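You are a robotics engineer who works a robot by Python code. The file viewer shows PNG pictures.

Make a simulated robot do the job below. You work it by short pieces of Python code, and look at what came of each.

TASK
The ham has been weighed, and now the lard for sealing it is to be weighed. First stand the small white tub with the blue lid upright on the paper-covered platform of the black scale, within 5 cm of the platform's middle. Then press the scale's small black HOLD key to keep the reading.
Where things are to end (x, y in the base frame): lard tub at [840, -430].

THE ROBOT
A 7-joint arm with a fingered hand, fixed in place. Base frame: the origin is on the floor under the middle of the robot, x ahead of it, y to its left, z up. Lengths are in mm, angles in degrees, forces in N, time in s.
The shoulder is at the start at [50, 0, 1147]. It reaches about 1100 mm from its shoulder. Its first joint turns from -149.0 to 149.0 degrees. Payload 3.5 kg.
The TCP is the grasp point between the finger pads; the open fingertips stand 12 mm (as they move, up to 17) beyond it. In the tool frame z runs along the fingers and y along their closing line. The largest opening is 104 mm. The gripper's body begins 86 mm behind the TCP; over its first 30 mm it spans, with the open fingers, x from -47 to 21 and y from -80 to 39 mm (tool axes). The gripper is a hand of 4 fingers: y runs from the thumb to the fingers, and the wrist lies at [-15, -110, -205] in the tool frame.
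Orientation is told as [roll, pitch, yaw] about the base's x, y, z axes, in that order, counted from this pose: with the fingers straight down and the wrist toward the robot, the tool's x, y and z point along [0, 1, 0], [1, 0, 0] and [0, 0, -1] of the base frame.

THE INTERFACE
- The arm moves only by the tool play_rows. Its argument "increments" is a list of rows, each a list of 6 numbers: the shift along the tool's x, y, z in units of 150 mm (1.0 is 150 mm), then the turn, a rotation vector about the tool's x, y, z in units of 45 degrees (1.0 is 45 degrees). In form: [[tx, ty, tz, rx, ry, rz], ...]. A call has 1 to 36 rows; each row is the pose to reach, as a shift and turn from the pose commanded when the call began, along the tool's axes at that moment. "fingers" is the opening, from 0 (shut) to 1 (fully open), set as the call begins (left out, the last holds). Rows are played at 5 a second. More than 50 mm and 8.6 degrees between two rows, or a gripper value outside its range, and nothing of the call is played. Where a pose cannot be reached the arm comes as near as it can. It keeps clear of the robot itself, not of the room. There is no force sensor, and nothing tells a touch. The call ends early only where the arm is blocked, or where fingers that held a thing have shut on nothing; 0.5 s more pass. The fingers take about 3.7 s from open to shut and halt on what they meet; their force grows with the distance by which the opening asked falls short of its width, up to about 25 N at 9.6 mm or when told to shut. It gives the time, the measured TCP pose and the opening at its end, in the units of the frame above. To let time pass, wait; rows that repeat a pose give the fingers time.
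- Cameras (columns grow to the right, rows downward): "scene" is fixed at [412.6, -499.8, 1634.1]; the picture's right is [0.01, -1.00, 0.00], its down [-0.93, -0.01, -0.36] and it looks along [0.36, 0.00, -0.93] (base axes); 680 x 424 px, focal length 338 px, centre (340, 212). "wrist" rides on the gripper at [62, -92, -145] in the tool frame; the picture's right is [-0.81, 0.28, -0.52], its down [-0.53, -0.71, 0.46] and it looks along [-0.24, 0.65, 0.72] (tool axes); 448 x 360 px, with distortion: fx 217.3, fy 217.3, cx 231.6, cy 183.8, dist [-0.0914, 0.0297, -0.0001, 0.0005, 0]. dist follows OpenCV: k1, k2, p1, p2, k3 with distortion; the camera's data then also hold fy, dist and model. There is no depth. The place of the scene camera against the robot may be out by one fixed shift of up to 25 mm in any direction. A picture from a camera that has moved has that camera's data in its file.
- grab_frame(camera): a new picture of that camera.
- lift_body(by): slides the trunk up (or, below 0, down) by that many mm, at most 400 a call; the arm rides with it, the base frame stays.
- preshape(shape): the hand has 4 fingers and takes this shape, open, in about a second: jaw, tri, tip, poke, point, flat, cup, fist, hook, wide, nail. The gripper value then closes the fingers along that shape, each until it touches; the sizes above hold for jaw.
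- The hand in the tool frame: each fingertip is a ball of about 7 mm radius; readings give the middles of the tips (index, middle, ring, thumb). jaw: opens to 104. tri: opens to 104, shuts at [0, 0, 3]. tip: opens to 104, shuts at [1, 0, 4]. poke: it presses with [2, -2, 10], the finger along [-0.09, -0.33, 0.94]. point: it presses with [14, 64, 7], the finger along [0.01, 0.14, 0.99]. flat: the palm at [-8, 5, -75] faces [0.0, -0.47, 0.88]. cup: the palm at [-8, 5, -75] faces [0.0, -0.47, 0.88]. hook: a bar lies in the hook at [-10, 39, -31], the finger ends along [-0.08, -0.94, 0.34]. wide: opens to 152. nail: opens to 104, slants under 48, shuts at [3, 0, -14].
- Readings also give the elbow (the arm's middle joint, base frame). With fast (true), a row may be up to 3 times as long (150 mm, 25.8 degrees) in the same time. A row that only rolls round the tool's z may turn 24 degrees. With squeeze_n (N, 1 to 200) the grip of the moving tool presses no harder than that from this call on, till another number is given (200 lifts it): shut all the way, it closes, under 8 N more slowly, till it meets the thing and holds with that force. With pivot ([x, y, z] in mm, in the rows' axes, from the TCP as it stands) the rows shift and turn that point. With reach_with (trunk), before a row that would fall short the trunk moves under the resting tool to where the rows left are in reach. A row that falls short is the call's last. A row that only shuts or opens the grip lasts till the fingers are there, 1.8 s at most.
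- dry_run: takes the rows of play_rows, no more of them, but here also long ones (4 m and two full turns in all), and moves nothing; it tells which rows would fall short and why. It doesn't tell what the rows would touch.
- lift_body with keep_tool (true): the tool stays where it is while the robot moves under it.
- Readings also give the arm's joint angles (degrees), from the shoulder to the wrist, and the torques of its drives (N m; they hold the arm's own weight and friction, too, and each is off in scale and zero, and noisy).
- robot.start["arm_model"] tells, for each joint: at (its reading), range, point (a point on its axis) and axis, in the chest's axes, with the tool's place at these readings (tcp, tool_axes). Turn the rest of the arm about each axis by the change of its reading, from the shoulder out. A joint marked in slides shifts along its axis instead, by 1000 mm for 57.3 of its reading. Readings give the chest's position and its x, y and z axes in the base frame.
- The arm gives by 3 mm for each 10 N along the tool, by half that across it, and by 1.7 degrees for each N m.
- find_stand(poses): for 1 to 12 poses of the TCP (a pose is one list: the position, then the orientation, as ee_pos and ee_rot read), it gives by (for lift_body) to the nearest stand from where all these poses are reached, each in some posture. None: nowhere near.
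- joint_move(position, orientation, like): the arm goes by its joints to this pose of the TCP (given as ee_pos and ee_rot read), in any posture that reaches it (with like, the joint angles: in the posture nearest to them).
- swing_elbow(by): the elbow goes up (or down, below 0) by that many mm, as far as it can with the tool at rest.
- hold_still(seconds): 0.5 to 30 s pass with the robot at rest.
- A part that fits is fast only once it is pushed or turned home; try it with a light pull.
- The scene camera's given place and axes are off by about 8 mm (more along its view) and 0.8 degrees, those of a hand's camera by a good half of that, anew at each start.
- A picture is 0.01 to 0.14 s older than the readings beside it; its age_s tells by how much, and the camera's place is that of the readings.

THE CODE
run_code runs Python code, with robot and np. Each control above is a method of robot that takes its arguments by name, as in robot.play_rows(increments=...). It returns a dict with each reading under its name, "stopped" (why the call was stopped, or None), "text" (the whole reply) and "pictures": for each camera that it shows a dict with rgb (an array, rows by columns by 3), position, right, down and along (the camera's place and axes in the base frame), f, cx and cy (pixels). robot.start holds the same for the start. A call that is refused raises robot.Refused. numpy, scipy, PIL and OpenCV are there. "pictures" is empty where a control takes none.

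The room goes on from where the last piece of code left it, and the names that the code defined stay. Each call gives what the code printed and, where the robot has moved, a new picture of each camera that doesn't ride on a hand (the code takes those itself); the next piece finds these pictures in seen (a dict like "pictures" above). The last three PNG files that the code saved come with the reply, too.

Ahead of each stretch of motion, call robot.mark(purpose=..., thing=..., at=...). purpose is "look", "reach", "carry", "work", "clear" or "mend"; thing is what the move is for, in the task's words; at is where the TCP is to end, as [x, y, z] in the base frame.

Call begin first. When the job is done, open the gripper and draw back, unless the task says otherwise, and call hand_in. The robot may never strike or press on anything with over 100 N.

Request:
begin()

```text
The code runs in /workdir/runs/start0.
time_s: 0.0
ee_pos: [510.0, -242.8, 1153.8]
ee_rot: [0.0, 0.0, -0.1]
grip_width: 103.7
shape: jaw
fingertips: [[6.2, 57.4, 3.0], [-11.4, 58.6, 4.2], [-27.7, 59.3, -0.6], [-0.4, -58.8, 2.1]]
joint angles: [36.3, 116.1, 2.4, 2.4, 20.9, -85.1, -32.2]
joint torques: [0.02, 12.75, 16.52, 8.78, 0.59, 0.63, 0.04]
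elbow: [327.5, -204.6, 1316.5]
trunk travel left (down, up): [-632.0, 78.0]
chest position: [0.1, 0.1, 1146.2]
chest axes: [[1.0, -0.0002, 0.0006], [0.0002, 1.0, 0.0], [-0.0006, 0.0, 1.0]]
at 0 s; pictures: scene
```

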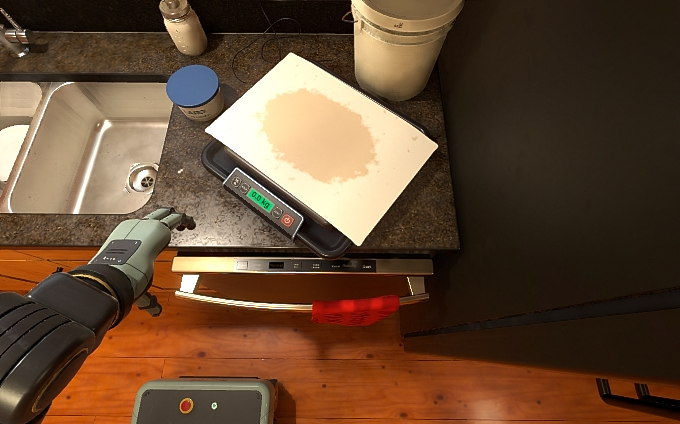

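```python
from PIL import Image
import json
print({k:(v if k not in('pictures',) else None) for k,v in robot.start.items()})
s=robot.grab_frame(camera='scene'); w=robot.grab_frame(camera='wrist')
S=s['pictures']['scene']; W=w['pictures']['wrist']
print({k:v for k,v in S.items() if k!='rgb'}); print({k:v for k,v in W.items() if k!='rgb'})
Image.fromarray(S['rgb']).crop((140,30,460,290)).resize((1280,1040),Image.BICUBIC).save('a.png')
Image.fromarray(S['rgb']).crop((210,155,320,250)).resize((1100,950),Image.LANCZOS).save('b.png')
Image.fromarray(W['rgb']).resize((896,720),Image.BICUBIC).save('c.png')
```

```text
{'stopped': None, 'text': 'time_s: 0.0\nee_pos: [510.0, -242.8, 1153.8]\nee_rot: [0.0, 0.0, -0.1]\ngrip_width: 103.7\nshape: jaw\nfingertips: [[6.2, 57.4, 3.0], [-11.4, 58.6, 4.2], [-27.7, 59.3, -0.6], [-0.4, -58.8, 2.1]]\njoint angles: [36.3, 116.1, 2.4, 2.4, 20.9, -85.1, -32.2]\njoint torques: [0.02, 12.75, 16.52, 8.78, 0.59, 0.63, 0.04]\nelbow: [327.5, -204.6, 1316.5]\ntrunk travel left (down, up): [-632.0, 78.0]\nchest position: [0.1, 0.1, 1146.2]\nchest axes: [[1.0, -0.0002, 0.0006], [0.0002, 1.0, 0.0], [-0.0006, 0.0, 1.0]]', 'time_s': 0.0, 'ee_pos': [510.0, -242.8, 1153.8], 'ee_rot': [0.0, 0.0, -0.1], 'grip_width': 103.7, 'shape': 'jaw', 'fingertips': [[6.2, 57.4, 3.0], [-11.4, 58.6, 4.2], [-27.7, 59.3, -0.6], [-0.4, -58.8, 2.1]], 'joint angles': [36.3, 116.1, 2.4, 2.4, 20.9, -85.1, -32.2], 'joint torques': [0.02, 12.75, 16.52, 8.78, 0.59, 0.63, 0.04], 'elbow': [327.5, -204.6, 1316.5], 'trunk travel left (down, up)': [-632.0, 78.0], 'chest position': [0.1, 0.1, 1146.2], 'chest axes': [[1.0, -0.0002, 0.0006], [0.0002, 1.0, 0.0], [-0.0006, 0.0, 1.0]], 'pictures': None, 'arm_model': {'at': [36.3, 116.06, 2.42, 2.42, 20.95, -85.11, -32.21], 'range': [[-147.0, 147.0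], [38.0, 138.0], [0.0, 14.0], [0.0, 14.0], [-164.0, 164.0], [-115.0, 115.0], [-172.0, 172.0]], 'point': [[50.6, 0.0, -129.4], [50.7, 0.0, 0.6], [284.1, -171.4, 142.0], [329.1, -204.5, 169.3], [329.1, -204.5, 169.3], [401.5, -257.7, 213.2], [440.6, -257.7, 161.3]], 'axis': [[-0.0006, 0.0, -1.0], [-0.592, -0.8059, 0.0003], [0.7243, -0.5318, 0.4388], [0.7243, -0.5318, 0.4388], [0.7243, -0.5318, 0.4388], [-0.4265, -0.8456, -0.3209], [0.6015, -0.0002, -0.7989]], 'slides': [False, False, True, True, False, False, False], 'tcp': [511.9, -242.7, 7.9], 'tool_axes': [[0.0008, 1.0, 0.0003], [1.0, -0.0008, -0.0004], [-0.0004, 0.0003, -1.0]]}}
{'position': array([ 412.6, -499.8, 1634.1]), 'right': array([ 0.0131, -0.9999,  0.    ]), 'down': array([-0.9344, -0.0122, -0.356 ]), 'along': array([ 0.356 ,  0.0047, -0.9345]), 'f': 337.9, 'cx': 340.0, 'cy': 212.0, 'age_s': 0.046}
{'position': array([ 417.4, -180.5, 1299.2]), 'right': array([ 0.2735, -0.8105,  0.5179]), 'down': array([-0.7134, -0.532 , -0.456 ]), 'along': array([ 0.6451, -0.2448, -0.7238]), 'f': 217.3, 'cx': 231.6, 'cy': 183.8, 'fy': 217.3, 'dist': array([-0.0914,  0.0297, -0.0001,  0.0005,  0.    ]), 'model': 'radial', 'age_s': 0.05}
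at 0 s; pictures: a.png, b.png, c.png
```

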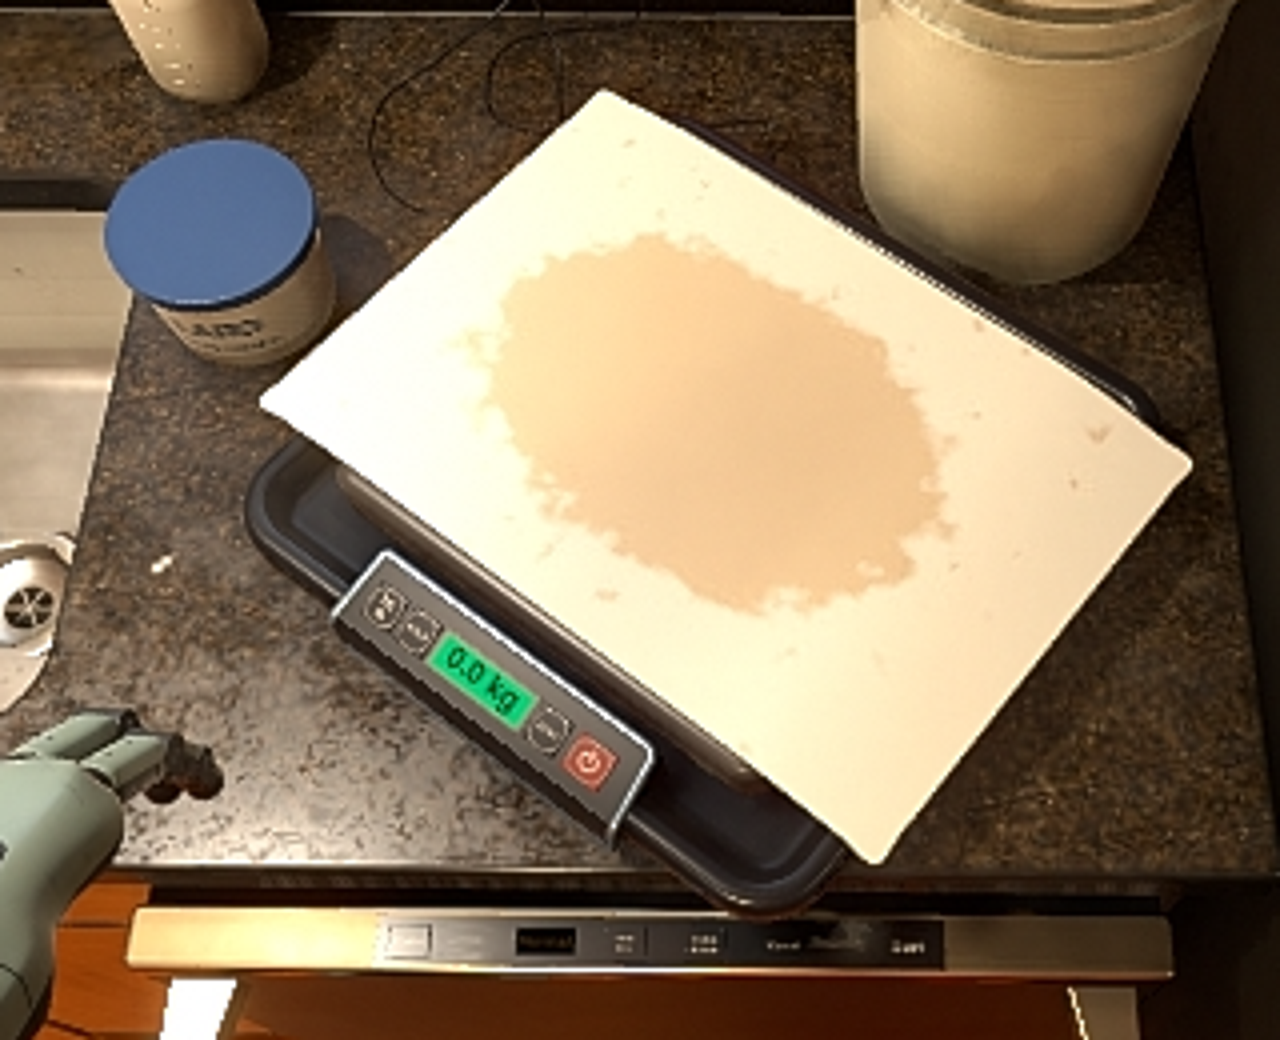

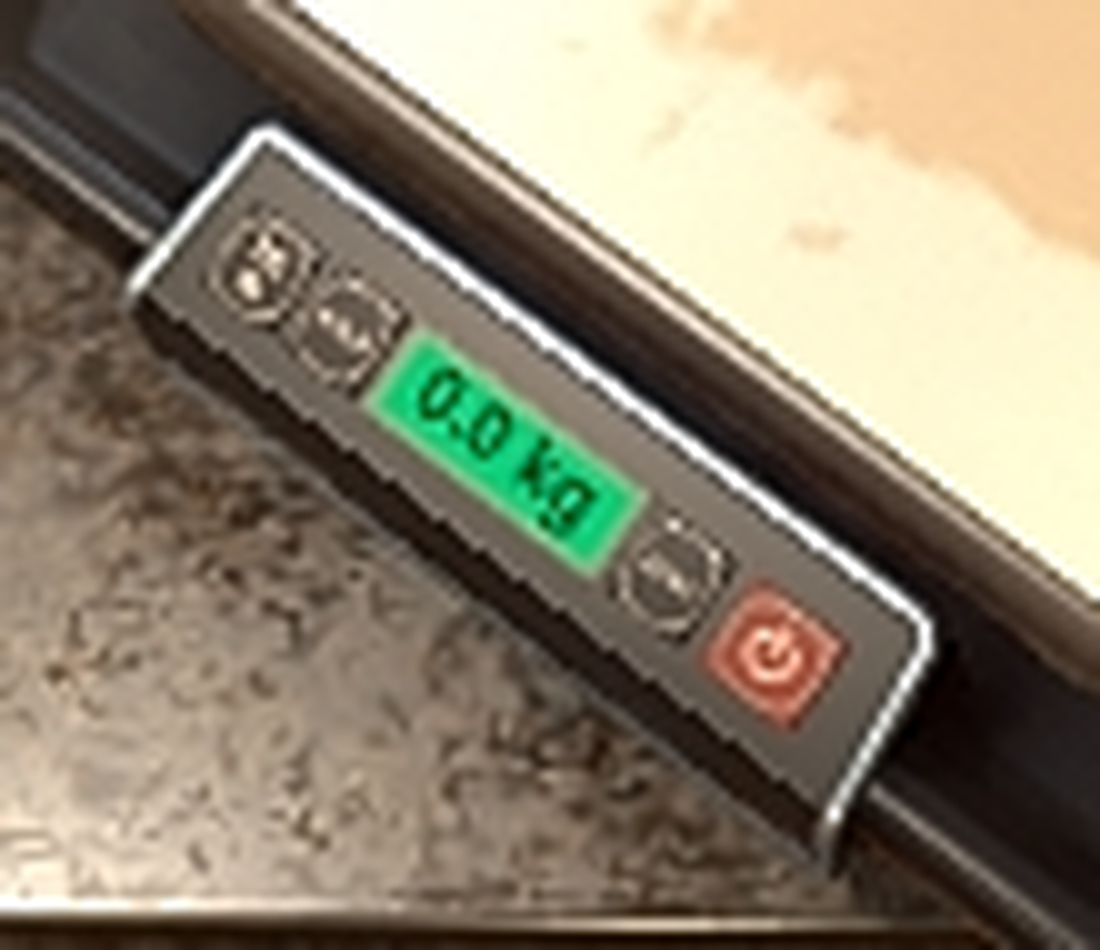

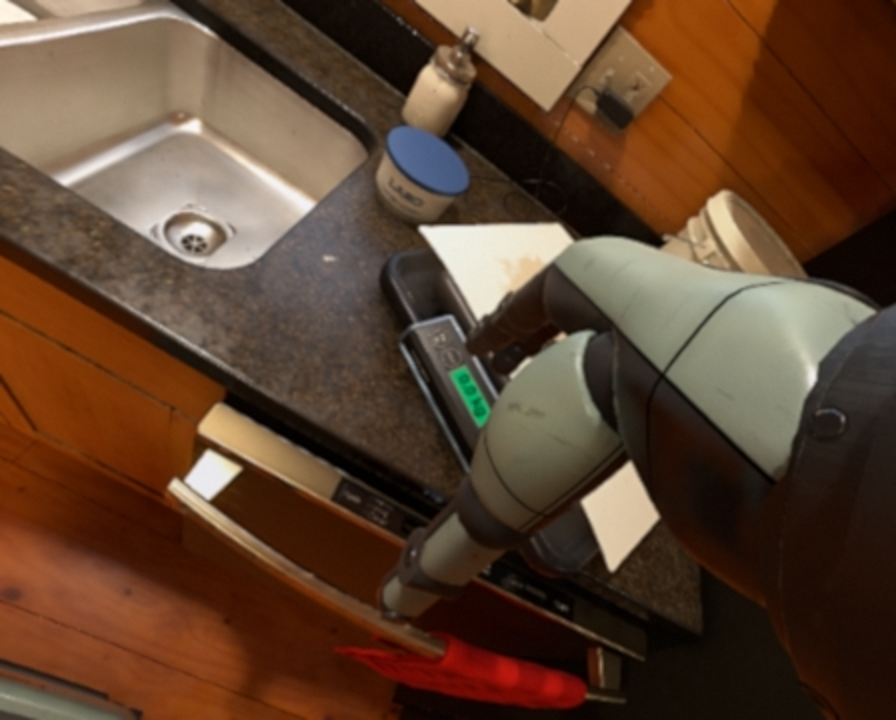

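```python
import cv2
from scipy.spatial.transform import Rotation as Rot
from scipy.optimize import least_squares
def ray(C,u,v):
    if 'dist' in C:
        K=np.array([[C['f'],0,C['cx']],[0,C['fy'],C['cy']],[0,0,1]])
        x,y=cv2.undistortPoints(np.array([[[u,v]]],float),K,np.array(C['dist']))[0,0]
    else: x,y=(u-C['cx'])/C['f'],(v-C['cy'])/C['f']
    d=np.array(C['along'])+x*np.array(C['right'])+y*np.array(C['down'])
    return np.array(C['position'],float),d/np.linalg.norm(d)
def proj(C,P):
    P=np.atleast_2d(P)-C['position']
    z=P@C['along'];x=P@C['right']/z;y=P@C['down']/z
    if 'dist' in C:
        k1,k2,p1,p2,k3=C['dist'];r=x*x+y*y;q=1+k1*r+k2*r*r+k3*r**3
        x,y=x*q+2*p1*x*y+p2*(r+2*x*x),y*q+p1*(r+2*y*y)+2*p2*x*y
    return np.c_[C['cx']+C['f']*x,C['cy']+C['f']*y]
def tri(*rs):
    A=np.zeros((3,3));b=np.zeros(3)
    for o,d in rs:
        M=np.eye(3)-np.outer(d,d);A+=M;b+=M@o
    P=np.linalg.solve(A,b)
    return P,[round(float(np.linalg.norm(np.cross(P-o,d))),1) for o,d in rs]
def onz(r,z):
    o,d=r;return o+d*(z-o[2])/d[2]
np.set_printoptions(precision=1,suppress=True)
S0,W0=S,W
pts={'paperL':((260,402),(419,227)),'paperFar':((604,89),(561,224)),'paperNear':((877,865),(612,571)),'crumb':((161,564),(329,258)),'lid':((212,222),(428,160)),'key1':((384,608),(440,339)),'key2':((418,631),(451,357)),'drain':((28,605),(194,241))}
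for k,(a,b) in pts.items():
    print(k,tri(ray(S,140+a[0]/4-.5,30+a[1]/4-.5),ray(W,b[0]/2-.5,b[1]/2-.5)))
Image.fromarray(W['rgb']).crop((170,45,290,225)).resize((840,1260),Image.BICUBIC).save('c.png')
Image.fromarray(S['rgb']).crop((155,55,245,145)).resize((1080,1080),Image.BICUBIC).save('a.png')
```

```text
paperL (array([ 872.6, -173.5,  961.2]), [2.2, 2.2])
paperFar (array([1107.3, -362.3,  968.3]), [1.3, 1.3])
paperNear (array([ 597.9, -536.2,  953.6]), [0.5, 0.5])
crumb (array([ 792.7, -106.5,  908.3]), [2.0, 2.0])
lid (array([ 990.4, -131.6,  976.5]), [1.9, 1.9])
key1 (array([ 744.5, -260.1,  949.9]), [1.2, 1.2])
key2 (array([ 731.4, -280.3,  949. ]), [1.6, 1.6])
drain (array([872.1, 111.7, 686. ]), [3.0, 3.0])
at 0 s; pictures: c.png, a.png
```

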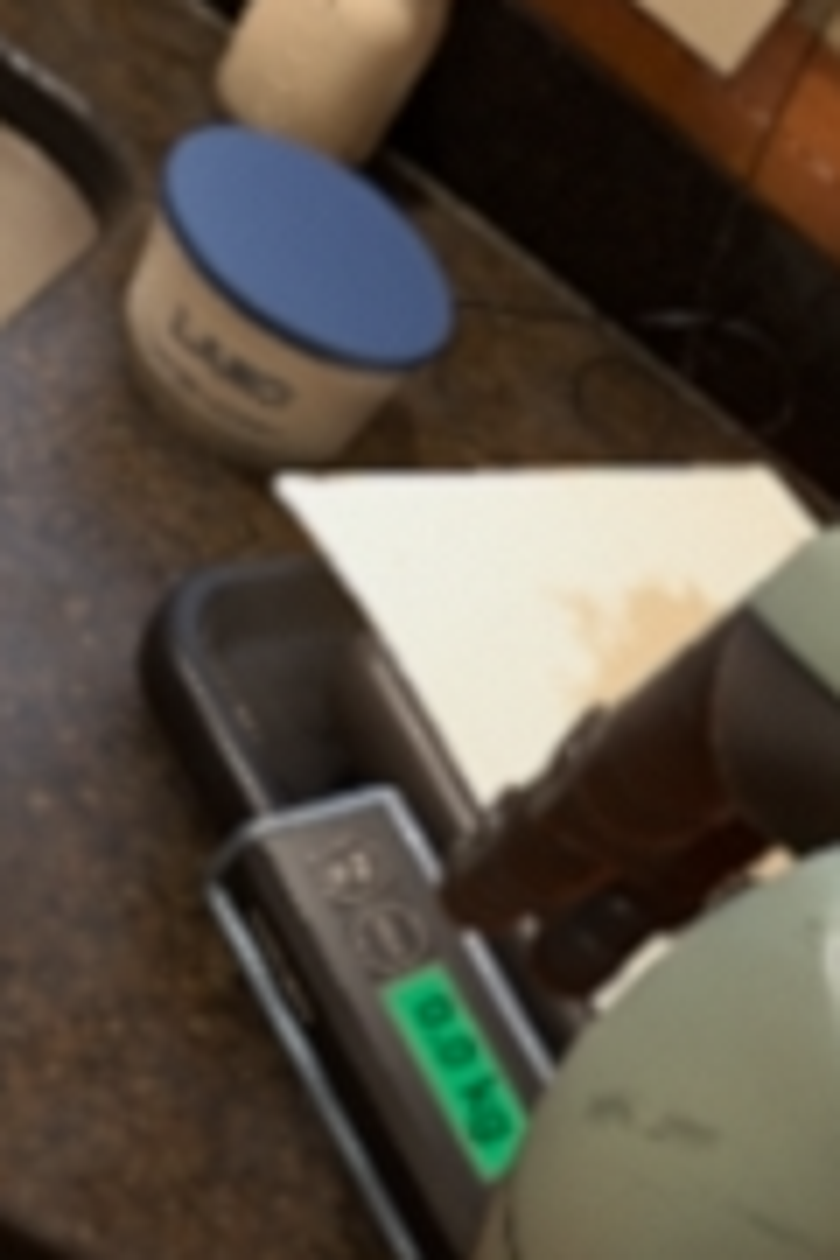

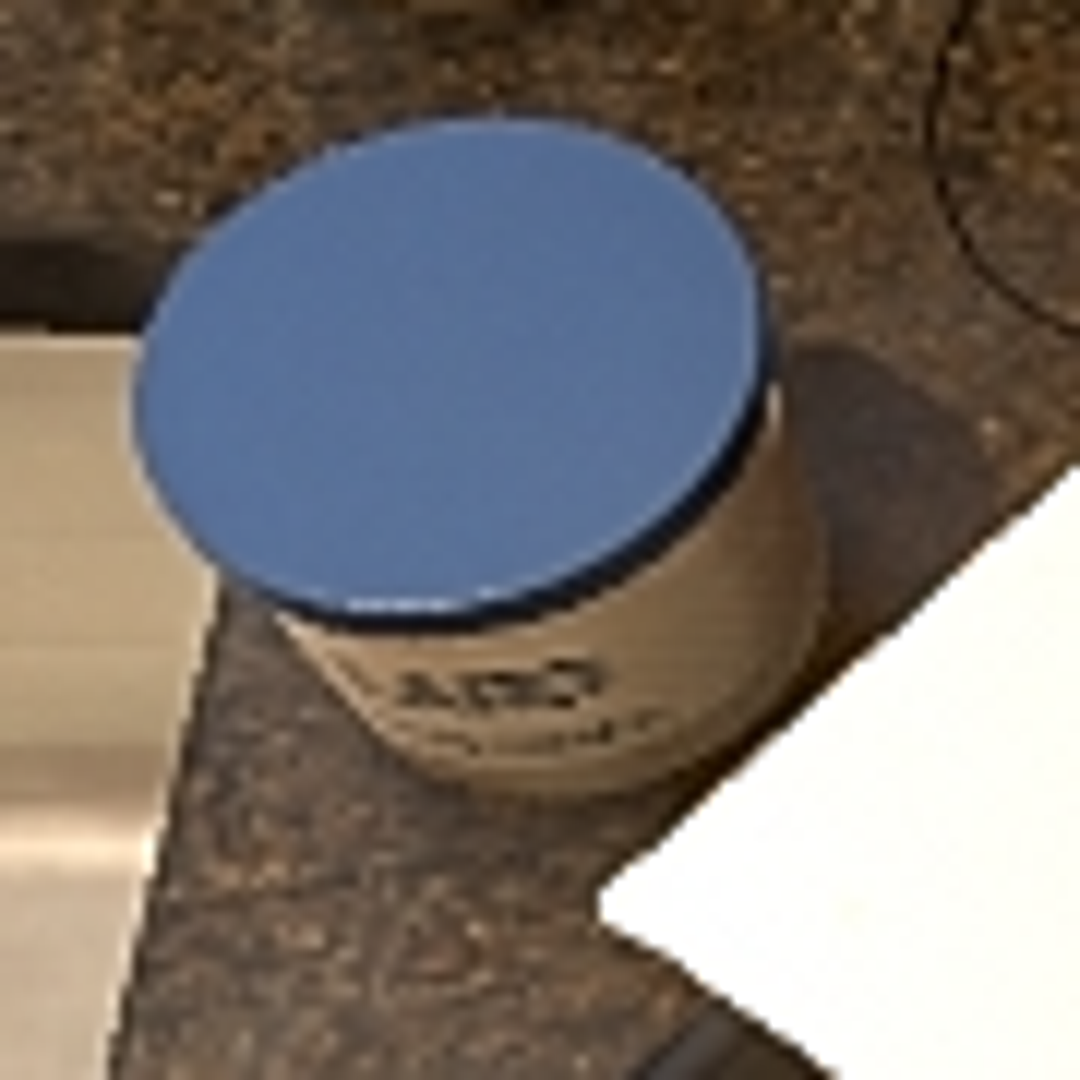

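```python
def lidmask(C,near):
    im=C['rgb'].astype(float)
    m=((im[...,2]-im[...,0])>22)&(im[...,2]>70)&(im[...,2]>im[...,1]+10)
    n,l,st,ce=cv2.connectedComponentsWithStats(m.astype(np.uint8))
    i=1+np.argmax(st[1:,4])
    c=max(cv2.findContours((l==i).astype(np.uint8),cv2.RETR_EXTERNAL,cv2.CHAIN_APPROX_NONE)[0],key=len)[:,0,:]
    return c.astype(float)
def fitc(P):
    A=np.c_[2*P[:,:2],np.ones(len(P))];b=(P[:,:2]**2).sum(1)
    x=np.linalg.lstsq(A,b,rcond=None)[0];r=np.sqrt(x[2]+x[0]**2+x[1]**2)
    return x[:2],round(r,1),round(np.std(np.linalg.norm(P[:,:2]-x[:2],axis=1)),2)
for C in(S,W):
    c=lidmask(C,None)
    for z in(965,975,985,995):
        print(z,fitc(np.array([onz(ray(C,*p),z) for p in c])))
# base of tub
b=[(400,750),(460,785),(550,800),(650,785),(740,730),(800,655),(825,590)]
for z in (895,905,915):
    print('base',z,fitc(np.array([onz(ray(S,155+u/12-.5,55+v/12-.5),z) for u,v in b])))
cs=[onz(ray(S,140+u/4-.5,30+v/4-.5),961) for u,v in[(260,402),(604,89),(1194,463),(877,865)]]
print(np.array(cs),np.mean(cs,0))
for ori in([0,0,0],[0,-20,0],[0,-35,0],[0,0,45],[0,0,-45],[0,0,90],[0,0,-90]):
    try: print(ori,robot.find_stand(poses=[[990,-132,945]+ori,[840,-430,1000]+ori])['text'])
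    except Exception as e: print(ori,e)
```

```text
965 (array([1000.2, -125.7]), np.float64(62.5), np.float64(0.77))
975 (array([ 991.4, -131.3]), np.float64(61.5), np.float64(0.76))
985 (array([ 982.6, -136.8]), np.float64(60.6), np.float64(0.75))
995 (array([ 973.9, -142.4]), np.float64(59.7), np.float64(0.74))
965 (array([1017.7, -129.7]), np.float64(64.5), np.float64(1.95))
975 (array([ 999.7, -131.2]), np.float64(62.6), np.float64(1.89))
985 (array([ 981.8, -132.7]), np.float64(60.6), np.float64(1.83))
995 (array([ 963.8, -134.2]), np.float64(58.7), np.float64(1.77))
base 895 (array([ 995.5, -127.6]), np.float64(52.7), np.float64(0.48))
base 905 (array([ 987.7, -132.6]), np.float64(52.0), np.float64(0.48))
base 915 (array([ 979.8, -137.7]), np.float64(51.3), np.float64(0.47))
[[ 870.9 -175.5  961. ]
 [1113.4 -361.8  961. ]
 [ 836.6 -720.1  961. ]
 [ 595.4 -535.9  961. ]] [ 854.1 -448.3  961. ]
[0, 0, 0] by: None
[0, -20, 0] by: 0.0
[0, -35, 0] by: 0.0
[0, 0, 45] by: None
[0, 0, -45] by: None
[0, 0, 90] by: None
[0, 0, -90] by: None
at 0 s; pictures: scene
```

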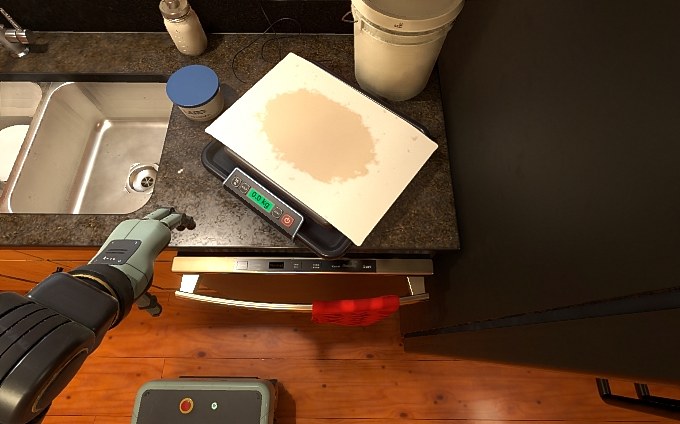

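```python
R0=np.array([[0,1,0],[1,0,0],[0,0,-1]],float).T
def Rof(rpy): return Rot.from_euler('xyz',rpy,degrees=True).as_matrix()@R0
def rpyof(R): return Rot.from_matrix(R@R0.T).as_euler('xyz',degrees=True)
cur_p=np.array(robot.start['ee_pos']);cur_R=Rof(robot.start['ee_rot'])
def row(p,R,p0=None,Rr=None):
    p0=cur_p if p0 is None else p0;Rr=cur_R if Rr is None else Rr
    return list(Rr.T@(np.array(p)-p0)/150)+list(Rot.from_matrix(Rr.T@R).as_rotvec(degrees=True)/45)
def toolray(C,u,v,p,R):
    o,d=ray(C,u,v);return R.T@(o-p),R.T@d
for nm,(u,v),x in [('ttip',(400,600),0),('tj1',(425,565),0),('tj2',(485,510),0),('tbase',(560,400),0),('itip',(480,342),6),('ij1',(510,325),6),('ij2',(560,290),6)]:
    o,d=toolray(W,u/2,v/2,cur_p,cur_R);print(nm,[o+d*(xx-o[0])/d[0] for xx in (x-5,x,x+5)])
print(proj(W,[cur_p+cur_R@np.array(t) for t in robot.start['fingertips']])*2)
print(proj(S,[cur_p+cur_R@np.array(t) for t in robot.start['fingertips']]))
for ori in([0,0,0],[0,-8,0],[0,0,-10],[0,0,20]):
    print(ori,robot.dry_run(increments=[row([983,-134,1060],Rof(ori)),row([983,-134,960],Rof(ori)),row([983,-134,1050],Rof(ori)),row([840,-430,1015],Rof(ori))])['text'])
im=Image.fromarray(S['rgb']).crop((60,190,220,330)).resize((1280,1120),Image.BICUBIC);a=np.array(im)
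for u,v in proj(S,[cur_p+cur_R@np.array(t) for t in robot.start['fingertips']]): cv2.circle(a,(int((u+.5-60)*8),int((v+.5-190)*8)),5,(0,255,0),-1)
Image.fromarray(a).save('a.png')
```

```text
ttip [array([ -5. , -58.3,  24.6]), array([  0. , -60.9,  11.9]), array([  5. , -63.4,  -0.8])]
tj1 [array([ -5. , -46. ,  12.3]), array([  0. , -49.4,   0.5]), array([  5. , -52.9, -11.2])]
tj2 [array([ -5. , -31. , -21.9]), array([  0. , -35.6, -31.1]), array([  5. , -40.2, -40.3])]
tbase [array([ -5. ,   1.7, -52.7]), array([ -0. ,  -5.3, -59.6]), array([  5. , -12.4, -66.5])]
itip [array([ 1. , 82.5, 24.5]), array([ 6. , 68.2, 10.6]), array([11. , 53.9, -3.3])]
ij1 [array([ 1. , 70.8, -8.7]), array([  6. ,  57.4, -19.9]), array([ 11. ,  44. , -31.1])]
ij2 [array([  1. ,  62.3, -47.9]), array([  6. ,  49.6, -55.8]), array([ 11. ,  36.9, -63.8])]
[[482.6 348.8]
 [509.1 366.9]
 [539.5 378.5]
 [414.9 592.8]]
[[166.4 228.1]
 [178.5 227.7]
 [188.1 226.5]
 [154.1 308.2]]
[0, 0, 0] every row is in reach
fingertips at the last pose, as now bent (base frame): [[899.0, -423.0, 1013.0], [900.0, -440.0, 1012.0], [900.0, -457.0, 1016.0], [782.0, -430.0, 1014.0]]
[0, -8, 0] every row is in reach
fingertips at the last pose, as now bent (base frame): [[899.0, -423.0, 1021.0], [900.0, -440.0, 1020.0], [900.0, -457.0, 1024.0], [783.0, -430.0, 1006.0]]
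[0, 0, -10] every row is in reach
fingertips at the last pose, as now bent (base frame): [[900.0, -434.0, 1013.0], [898.0, -451.0, 1012.0], [895.0, -467.0, 1016.0], [783.0, -419.0, 1014.0]]
[0, 0, 20] every row is in reach
fingertips at the last pose, as now bent (base frame): [[894.0, -404.0, 1013.0], [901.0, -420.0, 1012.0], [906.0, -436.0, 1016.0], [786.0, -450.0, 1014.0]]
at 0 s; pictures: scene, a.png
```

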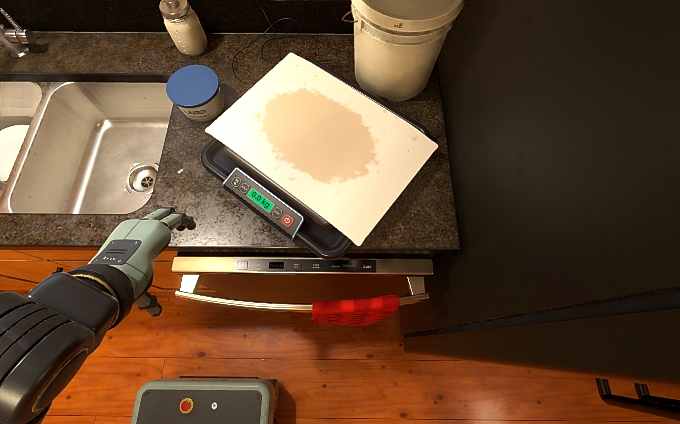

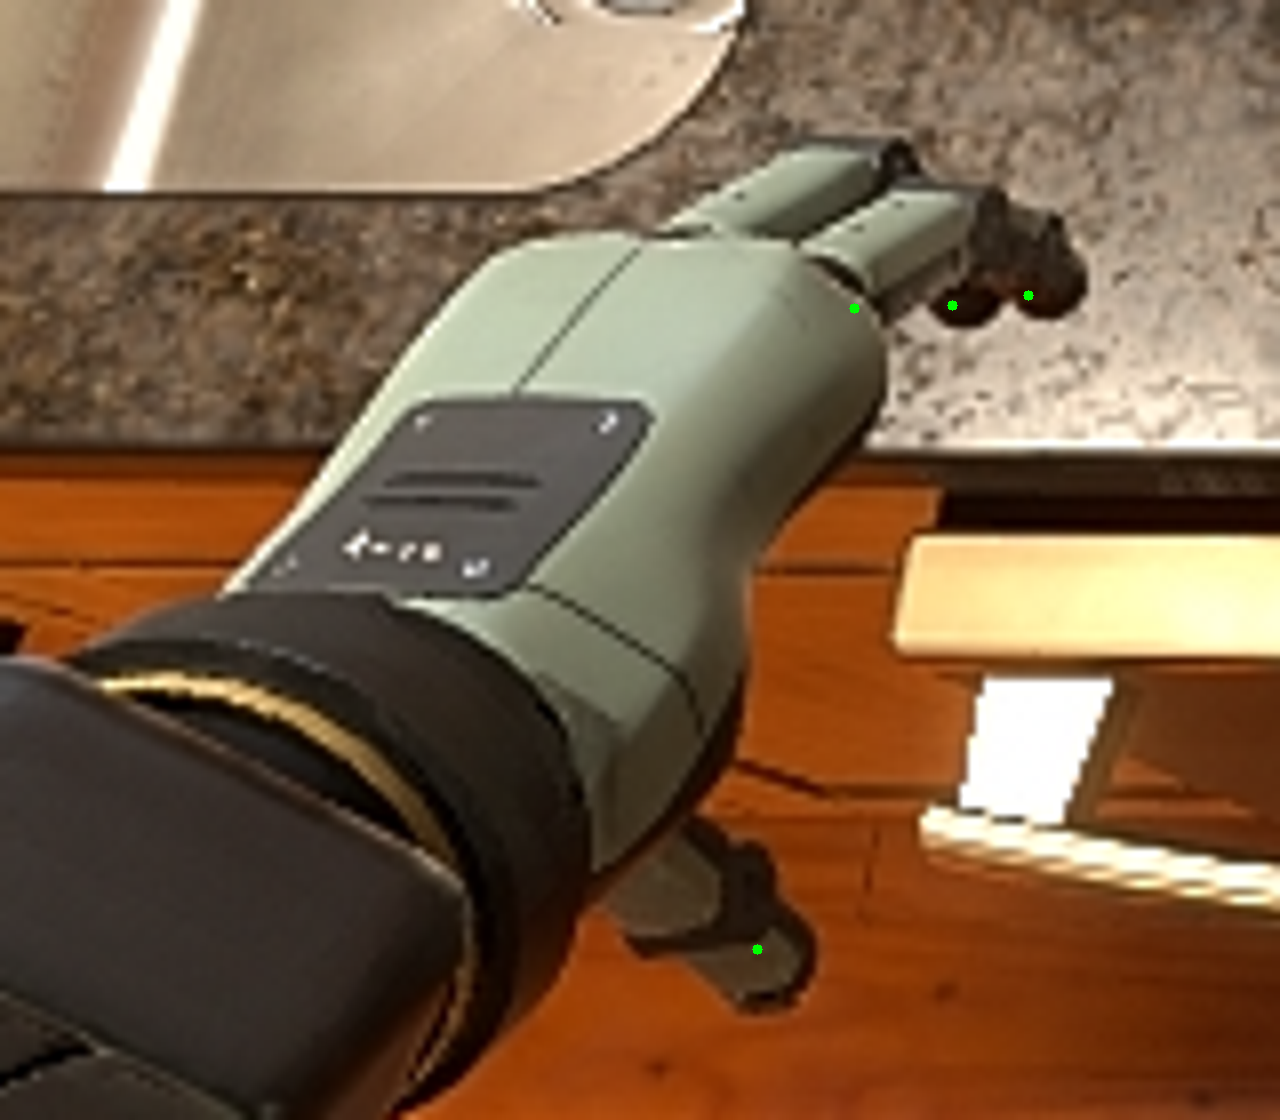

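```python
from scipy.spatial.transform import Slerp
from scipy.interpolate import BSpline
def show(r):
    print({k:r[k] for k in('stopped','time_s','ee_pos','ee_rot','grip_width','fingertips','joint angles','joint torques')})
def path(ctrl,R1=None,n=None,vmax=42,rspan=(0,1)):
    P=np.array([cur_p]+[np.array(c,float) for c in ctrl]);k=min(3,len(P)-1)
    t=np.r_[[0]*k,np.linspace(0,1,len(P)-k+1),[1]*k]
    Q=BSpline(t,P,k)(np.linspace(0,1,400));L=np.r_[0,np.cumsum(np.linalg.norm(np.diff(Q,axis=0),axis=1))]
    R1=cur_R if R1 is None else R1
    ang=np.degrees(Rot.from_matrix(cur_R.T@R1).magnitude())
    if n is None: n=int(np.ceil(max(L[-1]*1.5/vmax,ang*1.5/7.5/(rspan[1]-rspan[0]),2)))
    sl=Slerp([0,1],Rot.from_matrix([cur_R,R1]));out=[]
    for i in range(1,n+1):
        u=i/n;s=3*u*u-2*u**3
        out.append((np.array([np.interp(s*L[-1],L,Q[:,j]) for j in range(3)]),sl(np.clip((s-rspan[0])/(rspan[1]-rspan[0]),0,1)).as_matrix()))
    return out
def play(ps,**kw):
    global cur_p,cur_R
    r=robot.play_rows(increments=[row(p,R) for p,R in ps],**kw)
    if r['stopped'] is None: cur_p,cur_R=np.array(ps[-1][0],float),ps[-1][1]
    else: print(r['text']);cur_p,cur_R=np.array(r['ee_pos']),Rof(r['ee_rot'])
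    show(r);return r
def grab(cam,n=4):
    fs=[robot.grab_frame(camera=cam)['pictures'][cam] for i in range(n)]
    C=dict(fs[-1]);C['rgb']=np.mean([f['rgb'] for f in fs],0).round().astype(np.uint8);return C
def save(C,name,box=None,k=3):
    im=Image.fromarray(C['rgb'])
    if box: im=im.crop(box)
    im.resize((im.width*k,im.height*k),Image.BICUBIC).save(name)
ps=path([[760,-185,1120],[950,-135,1085],[980,-130,1025]],Rof([0,-4,0]))
print(len(ps),robot.dry_run(increments=[row(p,R) for p,R in ps])['text'])
robot.mark(purpose='reach',thing='lard tub',at=[983,-130,958])
show(robot.preshape(shape='wide'))
r=play(ps)
W1=grab('wrist',1);S1=grab('scene',1);r1=r
save(W1,'c.png');save(S1,'a.png',(100,10,300,170),6)
```

```text
19 every row is in reach
fingertips at the last pose, as now bent (base frame): [[1039.0, -123.0, 1027.0], [1040.0, -140.0, 1026.0], [1040.0, -157.0, 1030.0], [922.0, -129.0, 1020.0]]
{'stopped': None, 'time_s': 0.9, 'ee_pos': [510.4, -242.7, 1153.5], 'ee_rot': [0.0, -0.1, 0.0], 'grip_width': 146.6, 'fingertips': [[6.3, 81.5, -12.5], [-11.1, 79.7, -10.5], [-27.9, 79.4, -12.6], [-0.5, -82.6, -14.0]], 'joint angles': [36.3, 116.0, 2.4, 2.4, 21.0, -85.0, -32.2], 'joint torques': [-0.05, 12.81, 16.44, 8.77, 0.64, 0.68, 0.03]}
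{'stopped': None, 'time_s': 5.3, 'ee_pos': [981.3, -129.4, 1024.8], 'ee_rot': [-0.1, -3.8, -0.1], 'grip_width': 151.6, 'fingertips': [[5.6, 82.3, -13.7], [-11.4, 82.5, -13.8], [-28.2, 83.4, -17.7], [0.5, -83.4, -14.6]], 'joint angles': [10.1, 95.3, 12.1, 12.1, 7.9, -55.2, -12.1], 'joint torques': [0.26, 24.31, 2.99, 0.16, 0.43, 0.86, 0.0]}
at 5 s; pictures: scene, c.png, a.png
```

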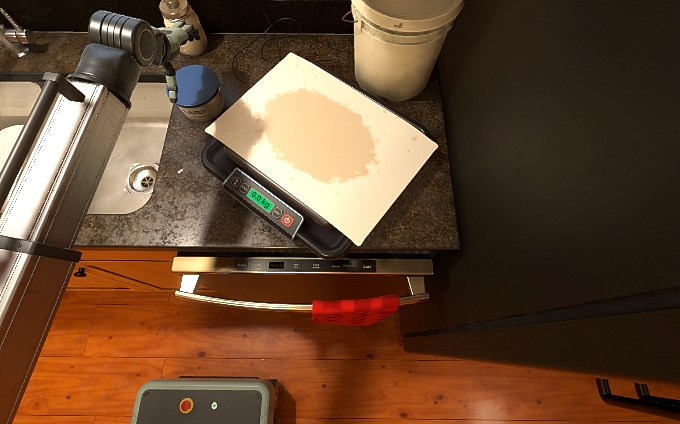

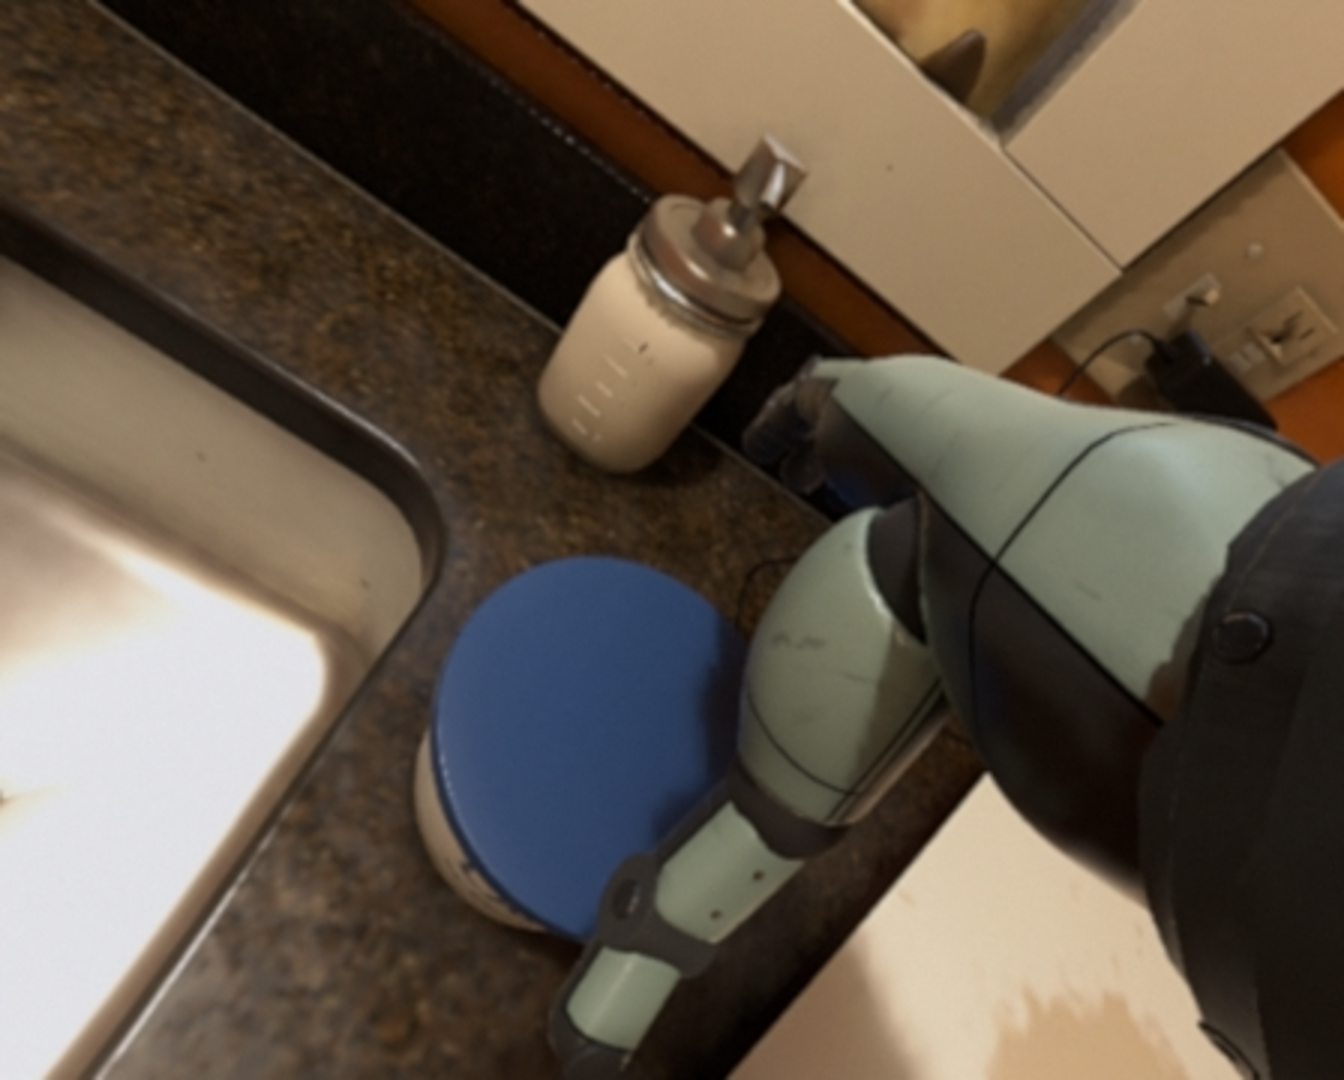

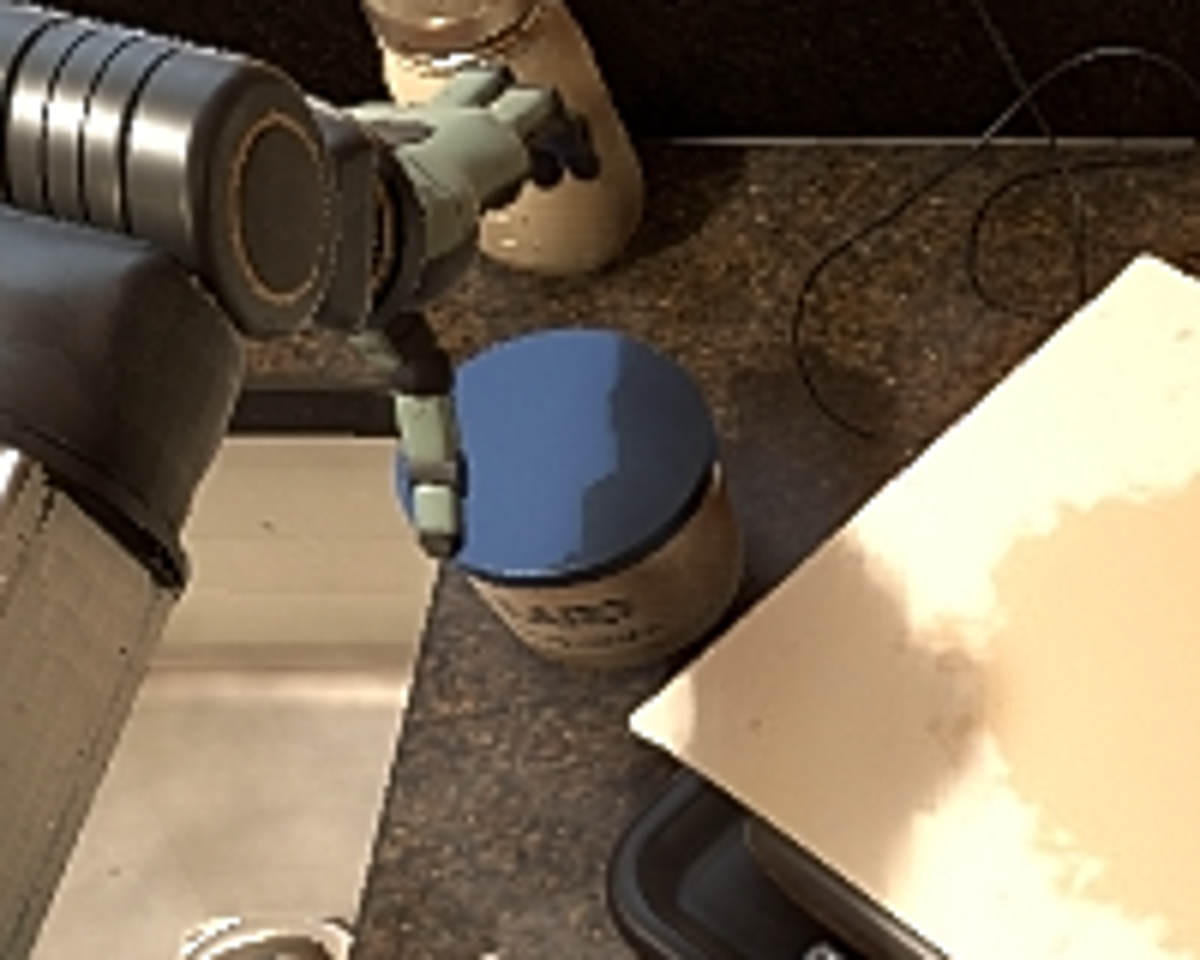

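```python
def edgepts(C,cen,r,angs,w=5):
    # subpixel blue edge along radial lines
    from scipy.ndimage import map_coordinates
    im=C['rgb'].astype(float);f=im[...,2]-im[...,0]
    out=[];c0=proj(C,cen)[0]
    for a in np.radians(angs):
        q=proj(C,cen+r*np.array([np.cos(a),np.sin(a),0]))[0];d=(q-c0)/np.linalg.norm(q-c0)
        t=np.linspace(-w,w,81);P=q+t[:,None]*d
        g=map_coordinates(f,[P[:,1],P[:,0]],order=1);mid=(g[:8].mean()+g[-8:].mean())/2
        out.append(P[np.argmax(g<mid)])
    return np.array(out)
cen=np.array([983,-134,984.])
e1=edgepts(W1,cen,60.5,np.arange(-20,170,8),9);e0=edgepts(W0,cen,60.5,np.arange(-90,91,10),4);es=edgepts(S0,cen,60.5,np.arange(-55,120,10),4)
for z in(975,980,985,990):
    print(z,[fitc(np.array([onz(ray(C,*p),z) for p in e])) for C,e in((W1,e1),(W0,e0),(S0,es))])
p1=np.array(r1['ee_pos']);R1=Rof(r1['ee_rot'])
tips=[p1+R1@np.array(t) for t in r1['fingertips']]
print(np.array(tips));print((proj(S1,tips)+.5-[100,10])*6,(proj(W1,tips)+.5)*3)
for nm,a,b in[('tip',(438,535),(603,1035)),('ip',(435,468),(660,925)),('mcp',(420,375),(785,800)),('mid tip',(543,168),(798,468))]:
    P,e=tri(ray(S1,100+a[0]/6-.5,10+a[1]/6-.5),ray(W1,b[0]/3-.5,b[1]/3-.5));print(nm,R1.T@(P-p1),e)
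a=np.array(Image.fromarray(W1['rgb']).resize((1344,1080),Image.BICUBIC))
for u,v in e1: cv2.circle(a,(int((u+.5)*3),int((v+.5)*3)),3,(0,255,0),-1)
for z,rr,col in((984,60.5,(255,0,0)),(910,51.5,(255,255,0))):
  for u,v in proj(W1,[[983+rr*np.cos(t),-134+rr*np.sin(t),z] for t in np.linspace(0,6.28,60)]): cv2.circle(a,(int((u+.5)*3),int((v+.5)*3)),2,col,-1)
Image.fromarray(a).save('c.png')
```

```text
975 [(array([ 985.4, -134.8]), np.float64(65.0), np.float64(0.33)), (array([1003.9, -131.5]), np.float64(63.9), np.float64(0.98)), (array([ 992.1, -130.8]), np.float64(63.1), np.float64(0.2))]
980 [(array([ 982.6, -133. ]), np.float64(63.3), np.float64(0.32)), (array([ 994.8, -132.3]), np.float64(62.9), np.float64(0.97)), (array([ 987.7, -133.5]), np.float64(62.6), np.float64(0.2))]
985 [(array([ 979.8, -131.2]), np.float64(61.6), np.float64(0.31)), (array([ 985.8, -133. ]), np.float64(61.9), np.float64(0.95)), (array([ 983.3, -136.3]), np.float64(62.2), np.float64(0.2))]
990 [(array([ 977. , -129.4]), np.float64(59.8), np.float64(0.3)), (array([ 976.7, -133.8]), np.float64(60.9), np.float64(0.94)), (array([ 978.9, -139.1]), np.float64(61.7), np.float64(0.2))]
[[1062.5 -123.9 1043.9]
 [1062.7 -140.9 1044.1]
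 [1063.3 -157.7 1048. ]
 [ 897.1 -128.7 1033.8]]
[[493.9 176.9]
 [537.6 176.7]
 [577.1 167.4]
 [437.3 543.3]] [[ 773.7  448.7]
 [ 812.2  476.3]
 [ 856.4  495.7]
 [ 615.9 1015.9]]
tip [  0.7 -84.4 -16.5] [3.1, 3.1]
ip [  0.4 -64.6 -26.1] [4.2, 4.2]
mcp [ -3.6 -43.  -49.9] [2.9, 2.9]
mid tip [-9.2 92.8 -6.4] [0.8, 0.8]
at 5 s; pictures: c.png
```

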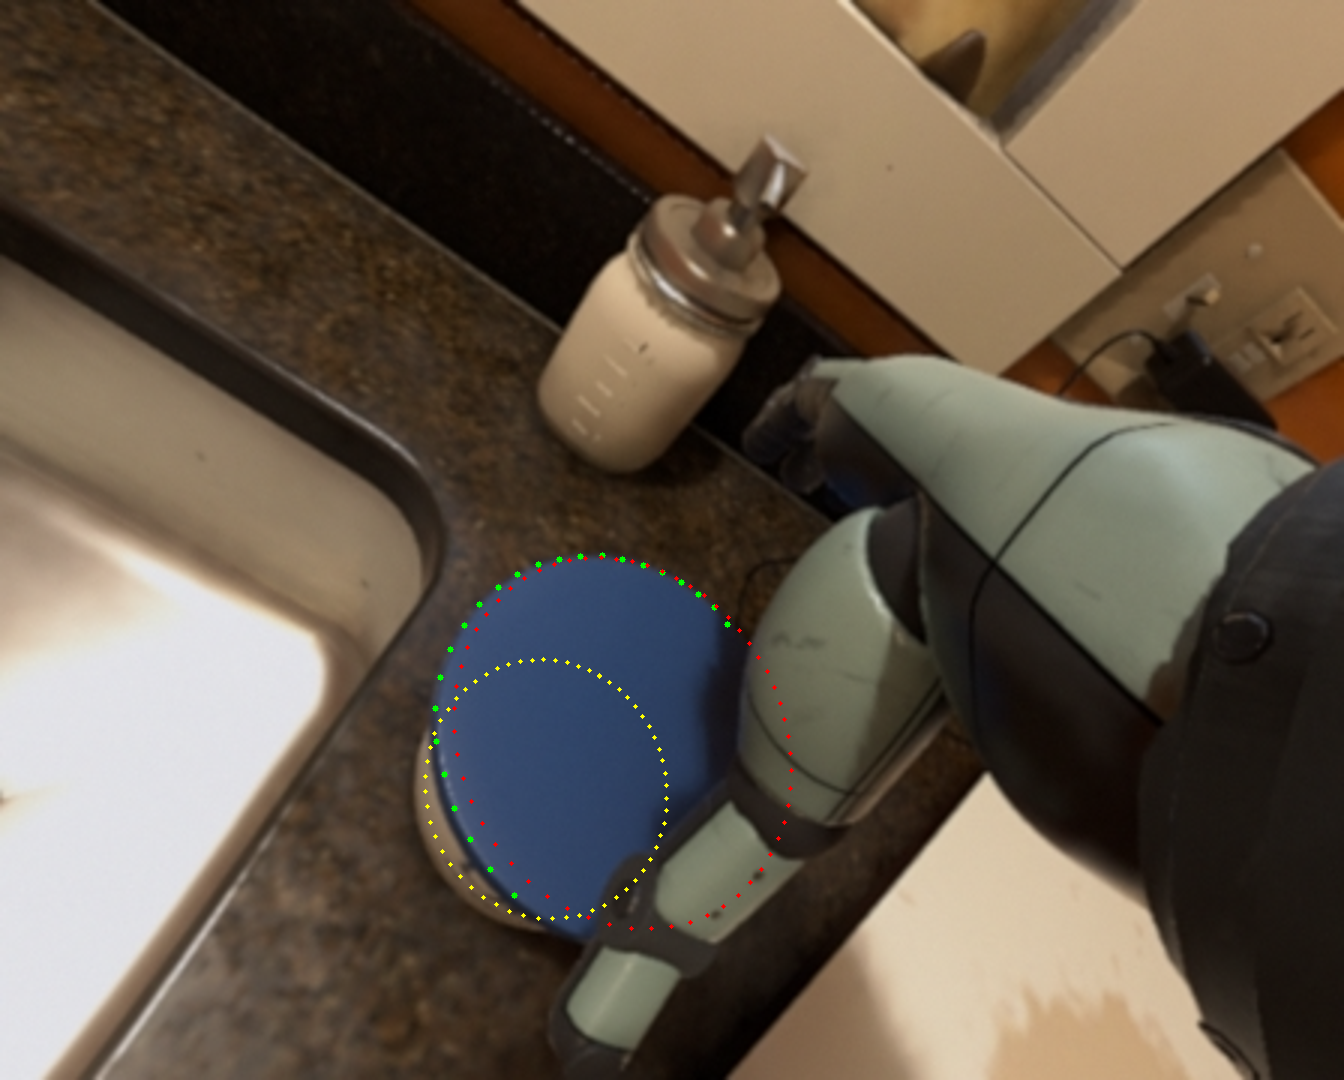

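```python
save(W0,'c.png',(170,150,330,330),7)
save(W1,'b.png',(165,160,325,360),7)
save(S1,'a.png',(145,15,215,110),12)
p0=np.array(robot.start['ee_pos']);Rs=Rof(robot.start['ee_rot'])
for nm,a,b in[('tip',(770,960),(407,597)),('ip',(705,900),(428,572))]:
    P,e=tri(ray(S0,60+a[0]/8-.5,190+a[1]/8-.5),ray(W0,b[0]/2-.5,b[1]/2-.5));print(nm,Rs.T@(P-p0),e)
```

```text
tip [  0.  -59.9   7.7] [0.2, 0.2]
ip [  3.3 -52.9 -10.1] [1.1, 1.1]
at 5 s; pictures: c.png, b.png, a.png
```

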